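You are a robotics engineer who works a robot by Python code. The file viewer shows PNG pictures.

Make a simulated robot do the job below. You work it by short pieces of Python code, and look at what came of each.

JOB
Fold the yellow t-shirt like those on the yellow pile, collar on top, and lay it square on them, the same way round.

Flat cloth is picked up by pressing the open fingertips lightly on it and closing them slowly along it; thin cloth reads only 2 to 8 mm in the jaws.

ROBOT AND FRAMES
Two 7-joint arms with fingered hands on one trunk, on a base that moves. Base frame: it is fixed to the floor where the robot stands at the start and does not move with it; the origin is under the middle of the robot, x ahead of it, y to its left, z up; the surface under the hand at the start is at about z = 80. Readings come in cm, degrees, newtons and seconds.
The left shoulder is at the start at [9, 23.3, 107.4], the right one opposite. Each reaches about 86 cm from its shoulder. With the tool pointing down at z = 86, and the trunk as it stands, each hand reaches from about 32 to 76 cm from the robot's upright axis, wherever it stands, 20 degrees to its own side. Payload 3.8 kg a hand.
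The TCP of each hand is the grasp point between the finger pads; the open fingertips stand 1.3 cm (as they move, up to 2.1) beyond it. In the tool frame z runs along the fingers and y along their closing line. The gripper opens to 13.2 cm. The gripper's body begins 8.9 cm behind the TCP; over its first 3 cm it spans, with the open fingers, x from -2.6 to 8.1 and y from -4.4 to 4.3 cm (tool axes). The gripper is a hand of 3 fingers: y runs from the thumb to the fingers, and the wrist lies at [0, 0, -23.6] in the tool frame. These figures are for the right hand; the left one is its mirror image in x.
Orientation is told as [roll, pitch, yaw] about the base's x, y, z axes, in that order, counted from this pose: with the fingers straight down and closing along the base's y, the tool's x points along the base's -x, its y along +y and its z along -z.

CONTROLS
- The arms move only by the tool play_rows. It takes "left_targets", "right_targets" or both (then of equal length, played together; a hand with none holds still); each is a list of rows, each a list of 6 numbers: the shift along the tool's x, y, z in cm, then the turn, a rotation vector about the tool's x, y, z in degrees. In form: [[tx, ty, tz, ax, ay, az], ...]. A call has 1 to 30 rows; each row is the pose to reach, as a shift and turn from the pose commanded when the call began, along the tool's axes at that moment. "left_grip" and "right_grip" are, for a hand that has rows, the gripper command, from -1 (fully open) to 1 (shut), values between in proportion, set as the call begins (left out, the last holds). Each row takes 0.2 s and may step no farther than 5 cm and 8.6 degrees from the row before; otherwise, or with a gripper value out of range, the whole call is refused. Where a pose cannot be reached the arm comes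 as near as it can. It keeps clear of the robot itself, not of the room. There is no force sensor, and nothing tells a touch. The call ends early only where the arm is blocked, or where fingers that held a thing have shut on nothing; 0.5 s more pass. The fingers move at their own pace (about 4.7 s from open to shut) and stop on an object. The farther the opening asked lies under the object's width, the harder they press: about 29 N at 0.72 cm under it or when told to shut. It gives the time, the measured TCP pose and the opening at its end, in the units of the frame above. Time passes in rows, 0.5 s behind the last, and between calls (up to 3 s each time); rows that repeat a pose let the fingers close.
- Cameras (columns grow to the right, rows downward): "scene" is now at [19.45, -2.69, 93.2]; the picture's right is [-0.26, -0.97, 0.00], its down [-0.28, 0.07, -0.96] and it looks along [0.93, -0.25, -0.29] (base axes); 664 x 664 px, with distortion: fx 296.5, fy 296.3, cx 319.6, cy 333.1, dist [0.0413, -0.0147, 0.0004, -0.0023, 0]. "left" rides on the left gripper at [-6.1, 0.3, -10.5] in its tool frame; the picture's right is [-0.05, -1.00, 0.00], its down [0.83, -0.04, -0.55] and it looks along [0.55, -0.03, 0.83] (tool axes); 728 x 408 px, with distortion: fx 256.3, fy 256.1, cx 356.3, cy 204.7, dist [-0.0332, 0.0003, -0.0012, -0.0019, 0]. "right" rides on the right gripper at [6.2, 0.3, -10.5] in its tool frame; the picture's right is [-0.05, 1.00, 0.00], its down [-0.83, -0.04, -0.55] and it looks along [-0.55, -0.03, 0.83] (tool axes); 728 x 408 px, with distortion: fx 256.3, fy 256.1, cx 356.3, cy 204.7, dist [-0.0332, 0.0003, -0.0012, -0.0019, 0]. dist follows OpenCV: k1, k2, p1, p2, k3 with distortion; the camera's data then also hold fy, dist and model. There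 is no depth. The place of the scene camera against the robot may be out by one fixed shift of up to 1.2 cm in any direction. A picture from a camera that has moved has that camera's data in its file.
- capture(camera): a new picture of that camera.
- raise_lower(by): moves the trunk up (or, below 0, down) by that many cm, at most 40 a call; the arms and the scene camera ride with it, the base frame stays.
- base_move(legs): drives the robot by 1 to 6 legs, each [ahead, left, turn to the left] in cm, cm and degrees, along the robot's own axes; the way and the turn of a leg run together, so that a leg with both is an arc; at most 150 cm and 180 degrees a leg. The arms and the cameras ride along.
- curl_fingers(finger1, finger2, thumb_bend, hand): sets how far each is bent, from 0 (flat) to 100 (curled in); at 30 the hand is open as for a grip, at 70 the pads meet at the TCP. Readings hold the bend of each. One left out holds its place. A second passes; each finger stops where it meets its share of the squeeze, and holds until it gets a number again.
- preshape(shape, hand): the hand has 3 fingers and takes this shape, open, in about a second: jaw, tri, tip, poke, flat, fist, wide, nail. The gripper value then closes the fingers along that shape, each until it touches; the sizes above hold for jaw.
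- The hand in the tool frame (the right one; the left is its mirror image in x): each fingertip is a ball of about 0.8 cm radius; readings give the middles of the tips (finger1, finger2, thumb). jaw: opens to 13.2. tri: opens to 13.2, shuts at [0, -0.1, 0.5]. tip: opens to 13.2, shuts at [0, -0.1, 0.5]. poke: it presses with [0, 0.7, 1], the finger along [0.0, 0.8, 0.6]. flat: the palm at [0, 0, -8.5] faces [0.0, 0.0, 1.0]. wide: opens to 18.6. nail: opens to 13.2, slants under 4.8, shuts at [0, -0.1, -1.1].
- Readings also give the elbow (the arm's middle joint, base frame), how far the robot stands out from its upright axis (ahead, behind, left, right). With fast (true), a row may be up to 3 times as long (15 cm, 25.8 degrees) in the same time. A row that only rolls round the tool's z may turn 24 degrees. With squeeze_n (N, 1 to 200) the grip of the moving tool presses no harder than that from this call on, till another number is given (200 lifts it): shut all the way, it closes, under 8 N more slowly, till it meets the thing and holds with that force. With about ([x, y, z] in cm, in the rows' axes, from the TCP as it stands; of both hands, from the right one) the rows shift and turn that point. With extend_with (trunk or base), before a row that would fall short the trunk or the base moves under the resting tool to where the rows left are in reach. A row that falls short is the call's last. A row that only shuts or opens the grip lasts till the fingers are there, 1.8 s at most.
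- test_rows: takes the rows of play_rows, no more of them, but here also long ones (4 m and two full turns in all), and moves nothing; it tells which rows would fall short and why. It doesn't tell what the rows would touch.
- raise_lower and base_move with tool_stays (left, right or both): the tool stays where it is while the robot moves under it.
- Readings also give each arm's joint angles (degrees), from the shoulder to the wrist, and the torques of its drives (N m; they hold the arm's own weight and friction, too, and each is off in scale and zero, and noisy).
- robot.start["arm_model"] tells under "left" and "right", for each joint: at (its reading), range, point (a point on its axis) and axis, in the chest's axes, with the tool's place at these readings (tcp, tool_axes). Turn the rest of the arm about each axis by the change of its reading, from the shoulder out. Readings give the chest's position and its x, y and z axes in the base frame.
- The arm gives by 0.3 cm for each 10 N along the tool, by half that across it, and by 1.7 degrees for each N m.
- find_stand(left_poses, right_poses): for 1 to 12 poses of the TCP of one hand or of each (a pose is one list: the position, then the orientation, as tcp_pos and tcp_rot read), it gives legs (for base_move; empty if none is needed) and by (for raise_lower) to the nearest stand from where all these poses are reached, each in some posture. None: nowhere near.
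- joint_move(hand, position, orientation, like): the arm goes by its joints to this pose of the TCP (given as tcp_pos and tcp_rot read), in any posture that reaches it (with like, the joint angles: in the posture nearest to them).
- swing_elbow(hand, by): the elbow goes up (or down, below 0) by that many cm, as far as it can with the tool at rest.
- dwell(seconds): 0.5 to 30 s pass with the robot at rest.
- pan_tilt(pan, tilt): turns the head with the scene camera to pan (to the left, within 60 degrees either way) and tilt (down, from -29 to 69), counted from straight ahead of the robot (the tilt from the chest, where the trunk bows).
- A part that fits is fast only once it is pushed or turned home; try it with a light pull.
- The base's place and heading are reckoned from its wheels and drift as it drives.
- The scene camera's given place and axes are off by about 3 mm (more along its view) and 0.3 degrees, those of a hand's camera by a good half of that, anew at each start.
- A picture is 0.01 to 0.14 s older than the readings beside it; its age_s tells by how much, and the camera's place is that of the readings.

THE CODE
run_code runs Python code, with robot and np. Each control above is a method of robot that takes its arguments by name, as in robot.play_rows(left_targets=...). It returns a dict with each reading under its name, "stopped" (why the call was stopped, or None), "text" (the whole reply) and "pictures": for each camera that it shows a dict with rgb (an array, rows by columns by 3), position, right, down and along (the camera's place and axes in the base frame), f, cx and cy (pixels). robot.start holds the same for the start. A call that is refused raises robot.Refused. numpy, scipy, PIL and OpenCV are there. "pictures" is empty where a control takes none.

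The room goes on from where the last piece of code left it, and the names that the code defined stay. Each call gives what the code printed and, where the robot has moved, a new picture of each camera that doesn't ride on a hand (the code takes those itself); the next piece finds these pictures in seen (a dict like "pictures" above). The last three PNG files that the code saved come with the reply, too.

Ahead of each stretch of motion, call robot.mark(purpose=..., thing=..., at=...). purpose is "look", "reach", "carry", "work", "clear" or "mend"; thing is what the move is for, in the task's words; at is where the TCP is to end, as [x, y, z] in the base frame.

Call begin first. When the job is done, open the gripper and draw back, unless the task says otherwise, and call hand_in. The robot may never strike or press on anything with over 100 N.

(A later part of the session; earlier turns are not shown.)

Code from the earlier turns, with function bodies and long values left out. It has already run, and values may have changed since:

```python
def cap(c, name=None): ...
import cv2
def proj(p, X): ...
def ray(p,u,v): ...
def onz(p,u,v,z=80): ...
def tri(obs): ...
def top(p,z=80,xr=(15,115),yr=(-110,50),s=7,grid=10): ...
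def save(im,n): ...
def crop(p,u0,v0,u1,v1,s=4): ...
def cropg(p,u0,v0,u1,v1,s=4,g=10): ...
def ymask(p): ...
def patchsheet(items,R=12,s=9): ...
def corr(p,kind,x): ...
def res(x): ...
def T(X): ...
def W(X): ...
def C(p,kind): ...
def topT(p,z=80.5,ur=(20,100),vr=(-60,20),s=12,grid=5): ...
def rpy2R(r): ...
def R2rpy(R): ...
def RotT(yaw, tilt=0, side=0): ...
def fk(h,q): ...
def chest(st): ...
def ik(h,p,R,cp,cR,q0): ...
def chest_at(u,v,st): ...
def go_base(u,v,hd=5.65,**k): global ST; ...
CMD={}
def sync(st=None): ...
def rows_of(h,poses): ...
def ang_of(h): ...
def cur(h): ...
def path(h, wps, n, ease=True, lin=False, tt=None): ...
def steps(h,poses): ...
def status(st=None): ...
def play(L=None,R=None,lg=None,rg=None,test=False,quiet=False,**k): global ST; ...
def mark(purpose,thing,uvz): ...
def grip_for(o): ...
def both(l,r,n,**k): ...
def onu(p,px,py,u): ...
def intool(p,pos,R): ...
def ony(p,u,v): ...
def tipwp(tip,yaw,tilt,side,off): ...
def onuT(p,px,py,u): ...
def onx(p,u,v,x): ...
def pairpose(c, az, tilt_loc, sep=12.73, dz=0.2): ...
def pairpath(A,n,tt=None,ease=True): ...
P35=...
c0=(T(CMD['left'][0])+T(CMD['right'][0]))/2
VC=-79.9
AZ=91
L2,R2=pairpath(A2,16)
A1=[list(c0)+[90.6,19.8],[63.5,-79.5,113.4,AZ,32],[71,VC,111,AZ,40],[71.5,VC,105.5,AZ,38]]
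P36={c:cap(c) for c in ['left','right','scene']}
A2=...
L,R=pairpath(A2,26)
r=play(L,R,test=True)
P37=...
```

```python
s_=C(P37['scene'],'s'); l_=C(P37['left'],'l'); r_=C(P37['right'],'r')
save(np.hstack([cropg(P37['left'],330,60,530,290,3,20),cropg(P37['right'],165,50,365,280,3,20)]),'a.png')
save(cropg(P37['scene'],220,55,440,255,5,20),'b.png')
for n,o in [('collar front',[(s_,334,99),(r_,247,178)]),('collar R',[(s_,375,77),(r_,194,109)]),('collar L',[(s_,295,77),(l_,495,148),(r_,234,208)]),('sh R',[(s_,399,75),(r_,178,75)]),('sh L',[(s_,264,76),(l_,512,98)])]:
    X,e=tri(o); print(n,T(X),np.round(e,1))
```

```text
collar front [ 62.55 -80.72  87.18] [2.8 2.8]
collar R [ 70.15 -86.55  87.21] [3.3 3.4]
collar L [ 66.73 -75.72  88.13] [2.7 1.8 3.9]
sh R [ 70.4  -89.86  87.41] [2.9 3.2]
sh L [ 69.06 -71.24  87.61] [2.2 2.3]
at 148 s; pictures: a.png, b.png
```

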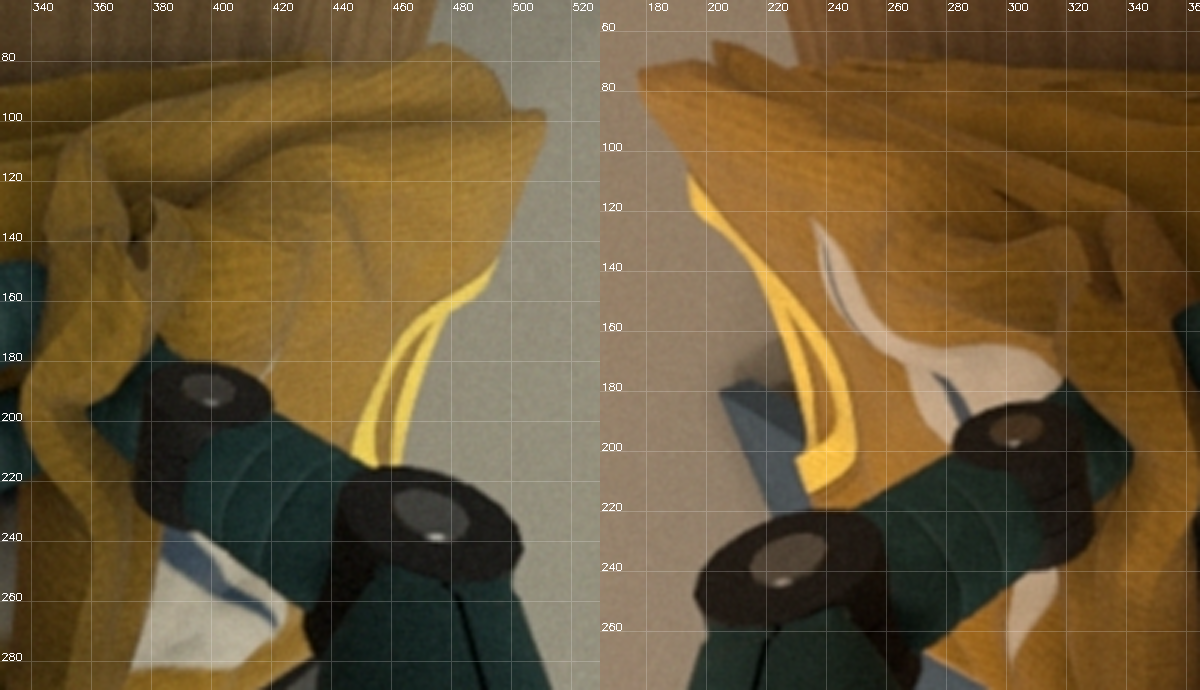

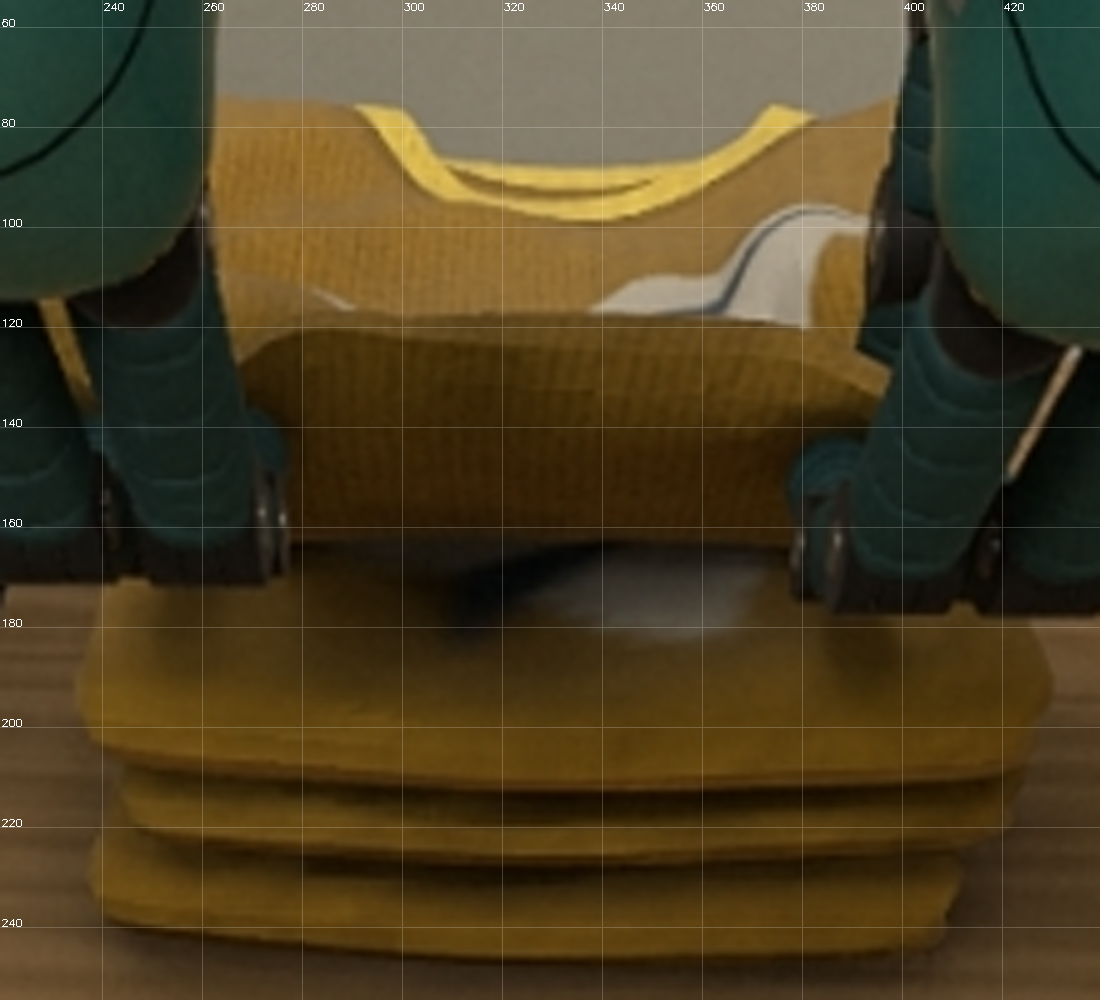

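```python
L,R=pairpath([[46.3,VC,89.8,AZ,40],[44.1,VC,88.9,AZ,40]],6)
play(L,R,quiet=True)
P38={c:cap(c) for c in ['scene']}
mark("clear","folded yellow t-shirt",[42,-73.5,100])
L,R=pairpath([[44.1,VC,88.9,AZ,40],[43.6,VC,89.3,AZ,40],[41.8,VC,90.3,AZ,38],[40.5,VC,93,AZ,32],[42,VC,100,AZ,22]],20,tt=[5,10,14,20],ease=False)
r=play(L,R,test=True)
if 'every row is in reach' in r['text']:
    play(L,R,lg=grip_for(7),rg=grip_for(7))
    P39={c:cap(c) for c in ['left','right','scene']}
    save(np.hstack([topT(C(P39[c],c[0]),z=88,ur=(36,74),vr=(-93,-66),s=16) for c in ['left','scene','right']]),'scene.png')
```

```text
[(np.float64(1.5107609644096345), np.float64(1.7624676120692095)), (np.float64(1.510760964409632), np.float64(1.7624676120692095))]
every row is in reach
left fingertips at the last pose, as now bent (base frame): [[48.6, -68.0, 99.4], [48.9, -70.4, 99.4], [50.4, -69.0, 100.1]]
right fingertips at the last pose, as now bent (base frame): [[49.9, -83.1, 99.1], [49.6, -80.7, 99.1], [51.4, -81.7, 99.9]]
left pos [ 42.27 -73.62 100.14] err [-0.02 -0.07 -0.06] rot [-21.9, 0.0, 96.6] open 6.97 tips [[-1.23, 4.3, 0.53], [1.2, 4.34, 0.53], [0.0, -4.51, 0.4]] bend [49.0, 49.0, 49.0]
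   q [102.5, 48.3, -82.1, 117.1, -103.1, 80.8, 93.0] tau [16.21, 4.25, 7.69, -1.19, -0.55, 0.19, 0.01]
right pos [ 41.73 -86.32  99.75] err [ 0.02 -0.06 -0.05] rot [-21.9, -0.1, 96.8] open 7.0 tips [[1.23, 4.32, 0.54], [-1.22, 4.35, 0.51], [0.0, -4.41, 0.4]] bend [49.0, 48.0, 48.0]
   q [91.1, 48.3, -70.0, 119.8, 71.7, -90.1, -89.9] tau [14.9, 2.15, 6.79, 0.49, -0.37, -0.11, -0.02]
t 157.4 stopped None chest [4.32, -79.92, 118.14]
at 157 s; pictures: scene, left.png, right.png, scene.png
```

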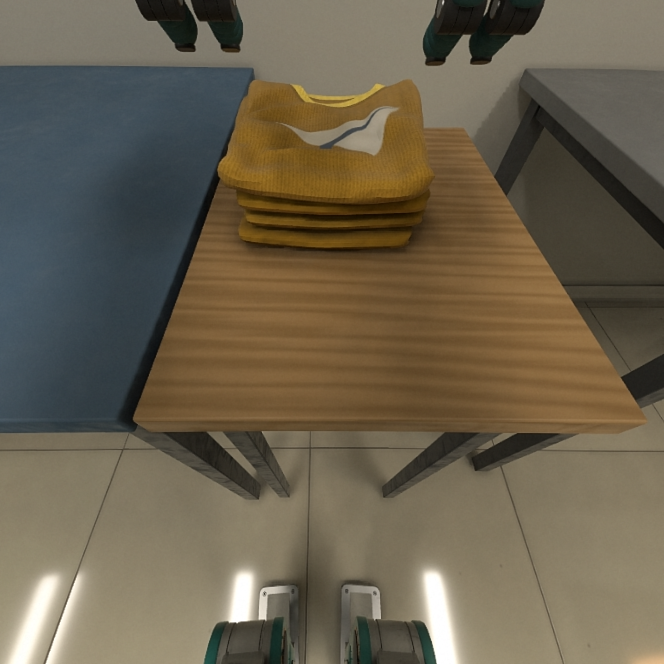

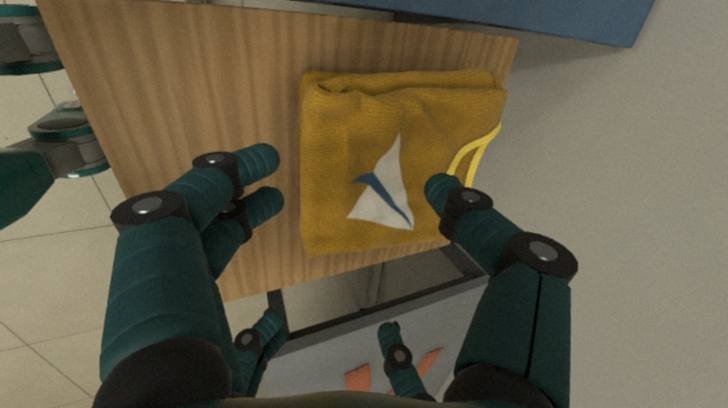

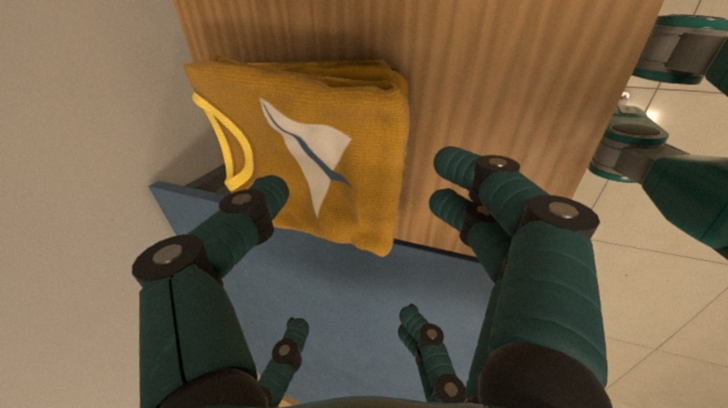

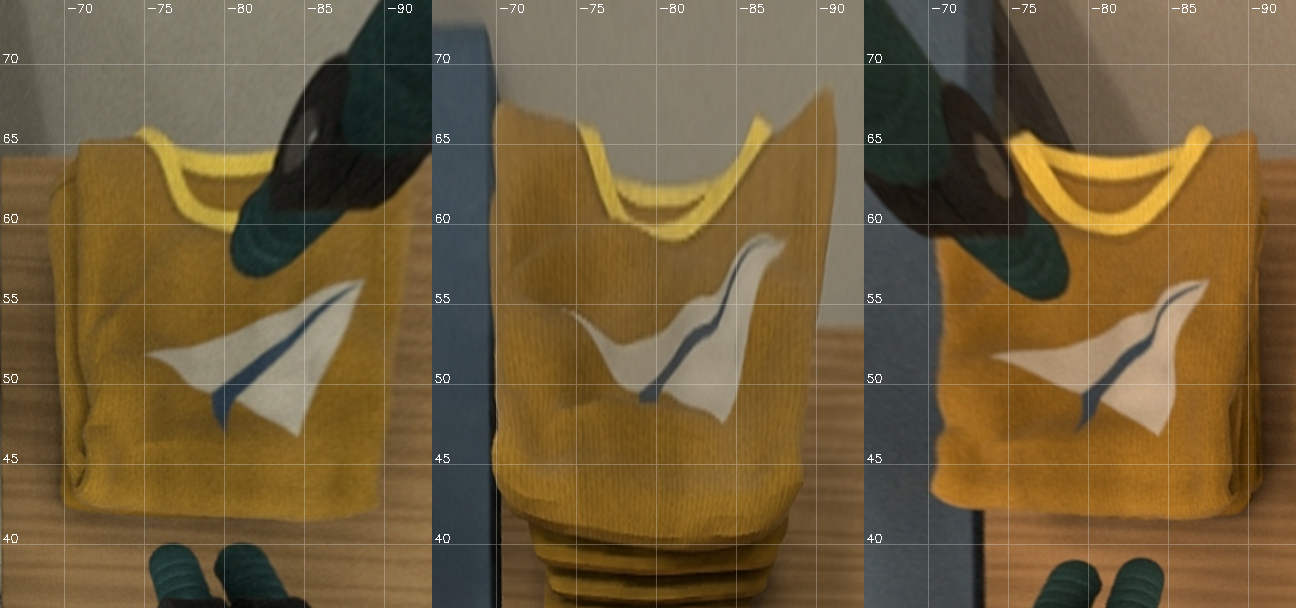

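```python
s_=C(P39['scene'],'s'); l_=C(P39['left'],'l'); r_=C(P39['right'],'r')
for n,o in [('nose',[(s_,400,108),(l_,414,230),(r_,259,97)]),('wing',[(s_,280,123),(l_,399,133),(r_,317,218)]),('wing2',[(s_,376,155),(l_,346,217),(r_,352,138)]),('tail',[(l_,352,181),(r_,351,186)]),('sh R',[(s_,412,80),(r_,184,65)]),('sh L',[(s_,252,81),(l_,507,91)]),('collar L',[(l_,501,124),(r_,226,183)])]:
    X,e=tri(o); print(n,T(X),np.round(e,1))
save(crop(P39['scene'],205,65,450,260,5),'a.png')
save(np.hstack([crop(P39['left'],285,55,525,270,3),crop(P39['right'],175,45,425,260,3)]),'b.png')
# has the pile moved? compare its near faces before and after
a=P35['scene']['rgb'][215:255,225:435].astype(int); b=P39['scene']['rgb'][215:255,225:435].astype(int)
print(cv2.phaseCorrelate(a.mean(2),b.mean(2)))
```

```text
nose [ 55.79 -87.71  88.98] [1.1 1.  1.4]
wing [ 51.08 -74.87  89.2 ] [1.8 1.7 1. ]
wing2 [ 46.64 -84.35  88.3 ] [2.1 0.4 2. ]
tail [ 46.81 -79.61  88.64] [0.7 0.7]
sh R [ 64.52 -90.41  88.88] [0.8 0.9]
sh L [ 63.64 -70.71  89.02] [1.2 1.3]
collar L [ 67.34 -75.1   86.72] [1.3 1.2]
((0.059965408482923976, 0.13404100838299016), 0.7658099106509287)
at 157 s; pictures: a.png, b.png
```

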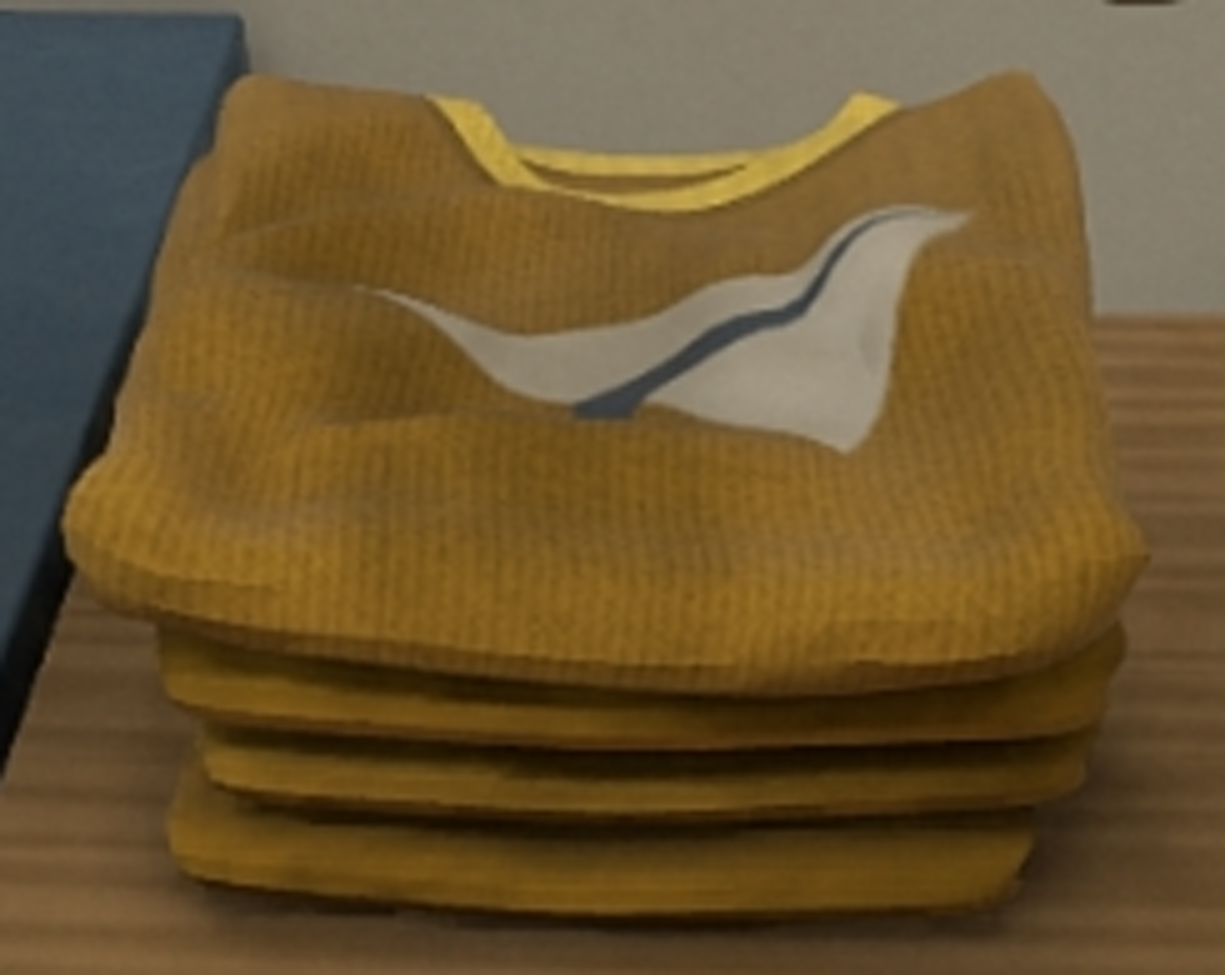

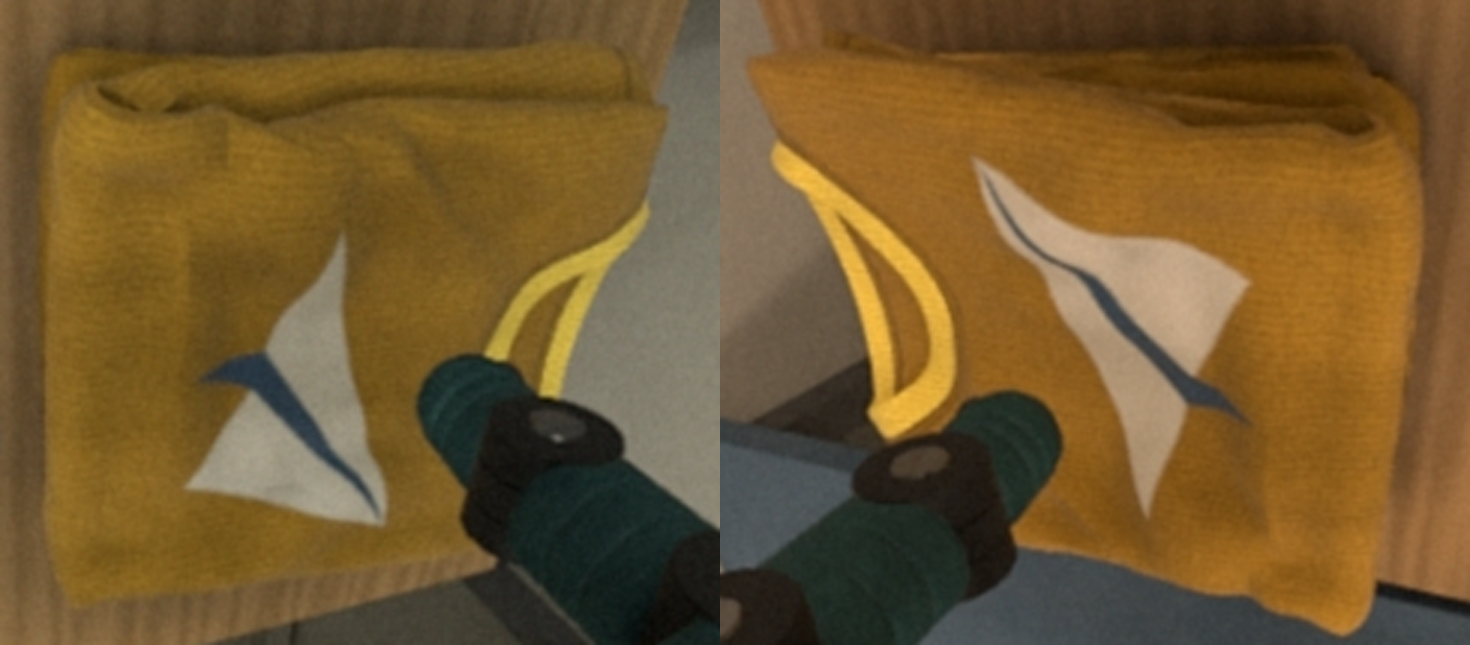

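```python
mark("clear","folded yellow t-shirt",[40,-62,107])
L=path('left',[[40,-62,107,90,12]],12); R=path('right',[[40,-98,107,90,12]],12)
r=play(L,R,test=True)
if 'every row is in reach' in r['text']:
    play(L,R,lg=-1,rg=-1)
    P40={c:cap(c) for c in ['left','right']}
    save(np.hstack([topT(C(P40[c],c[0]),z=88,ur=(36,74),vr=(-95,-65),s=16) for c in ['left','right']]),'a.png')
```

```text
[(np.float64(1.4158379553333067), np.float64(1.0470653286290261)), (np.float64(1.445960662772711), np.float64(1.0470653286290261))]
every row is in reach
left fingertips at the last pose, as now bent (base frame): [[41.7, -57.1, 105.6], [42.0, -59.5, 105.6], [50.4, -57.4, 107.5]]
right fingertips at the last pose, as now bent (base frame): [[45.5, -95.3, 105.6], [45.3, -92.9, 105.6], [53.9, -93.3, 107.5]]
left pos [ 40.04 -62.1  107.01] err [ 0.04 -0.1   0.01] rot [-12.2, 0.1, 95.4] open 13.16 tips [[-1.27, 7.39, 0.58], [1.21, 7.46, 0.44], [0.04, -7.7, 0.42]] bend [30.0, 30.0, 30.0]
   q [103.7, 70.1, -75.7, 119.2, -82.8, 84.6, 71.2] tau [14.25, 3.76, 7.12, -1.59, -0.34, 0.07, 0.05]
right pos [ 40.01 -98.13 106.96] err [ 0.01 -0.13 -0.04] rot [-12.3, -0.1, 95.6] open 13.09 tips [[1.22, 7.4, 0.55], [-1.23, 7.35, 0.47], [-0.01, -7.51, 0.42]] bend [30.0, 30.0, 30.0]
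   q [91.9, 69.8, -61.1, 120.5, 93.8, -92.8, -107.5] tau [12.11, 2.64, 6.36, -0.36, -0.28, 0.15, 0.13]
t 160.2 stopped None chest [4.31, -79.93, 118.16]
at 160 s; pictures: scene, left.png, right.png, a.png
```

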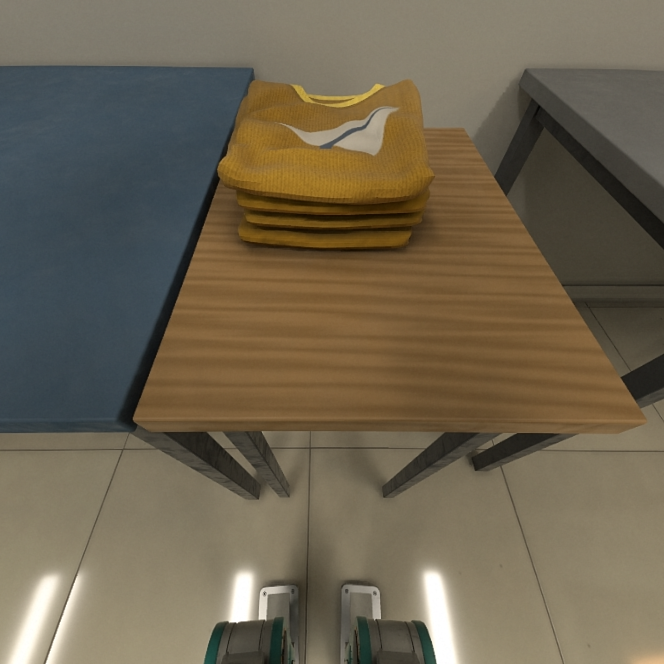

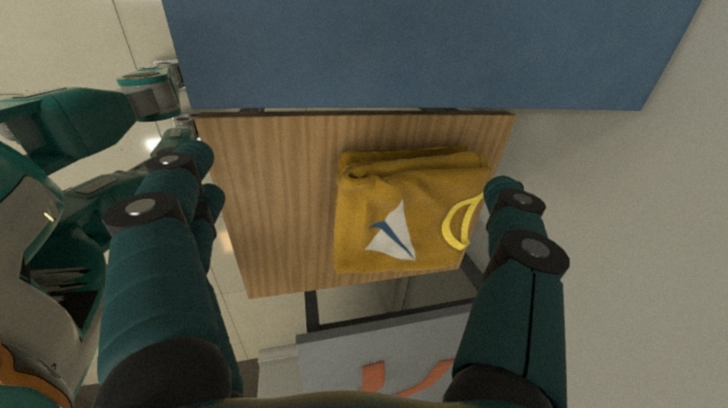

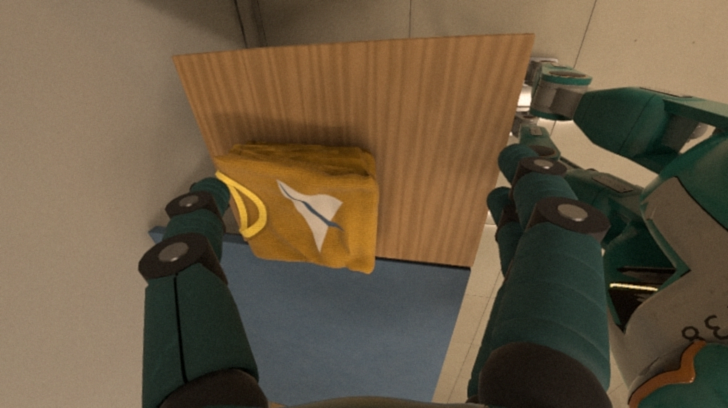

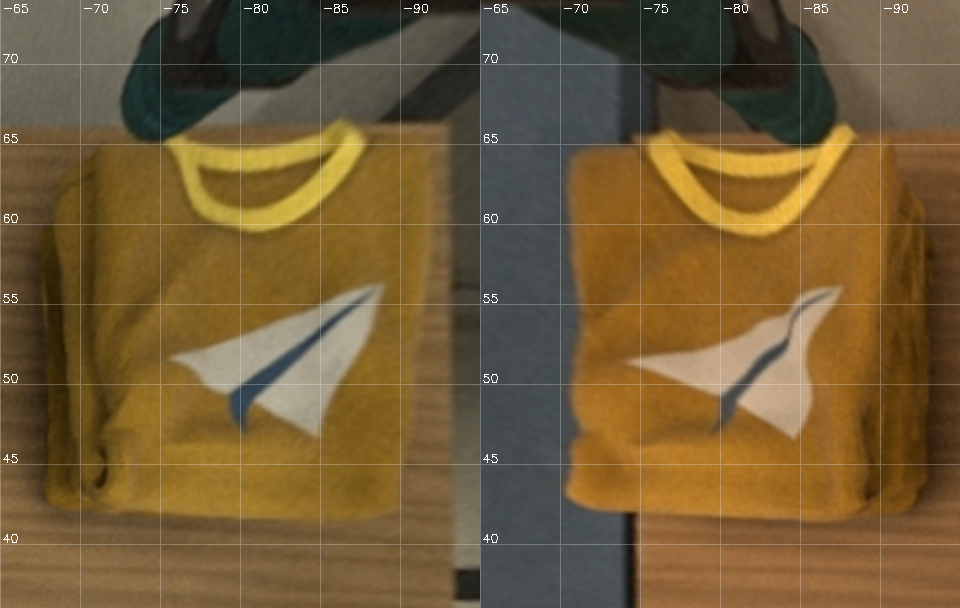

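Request:
hand_in()

```text
Handed in.
```

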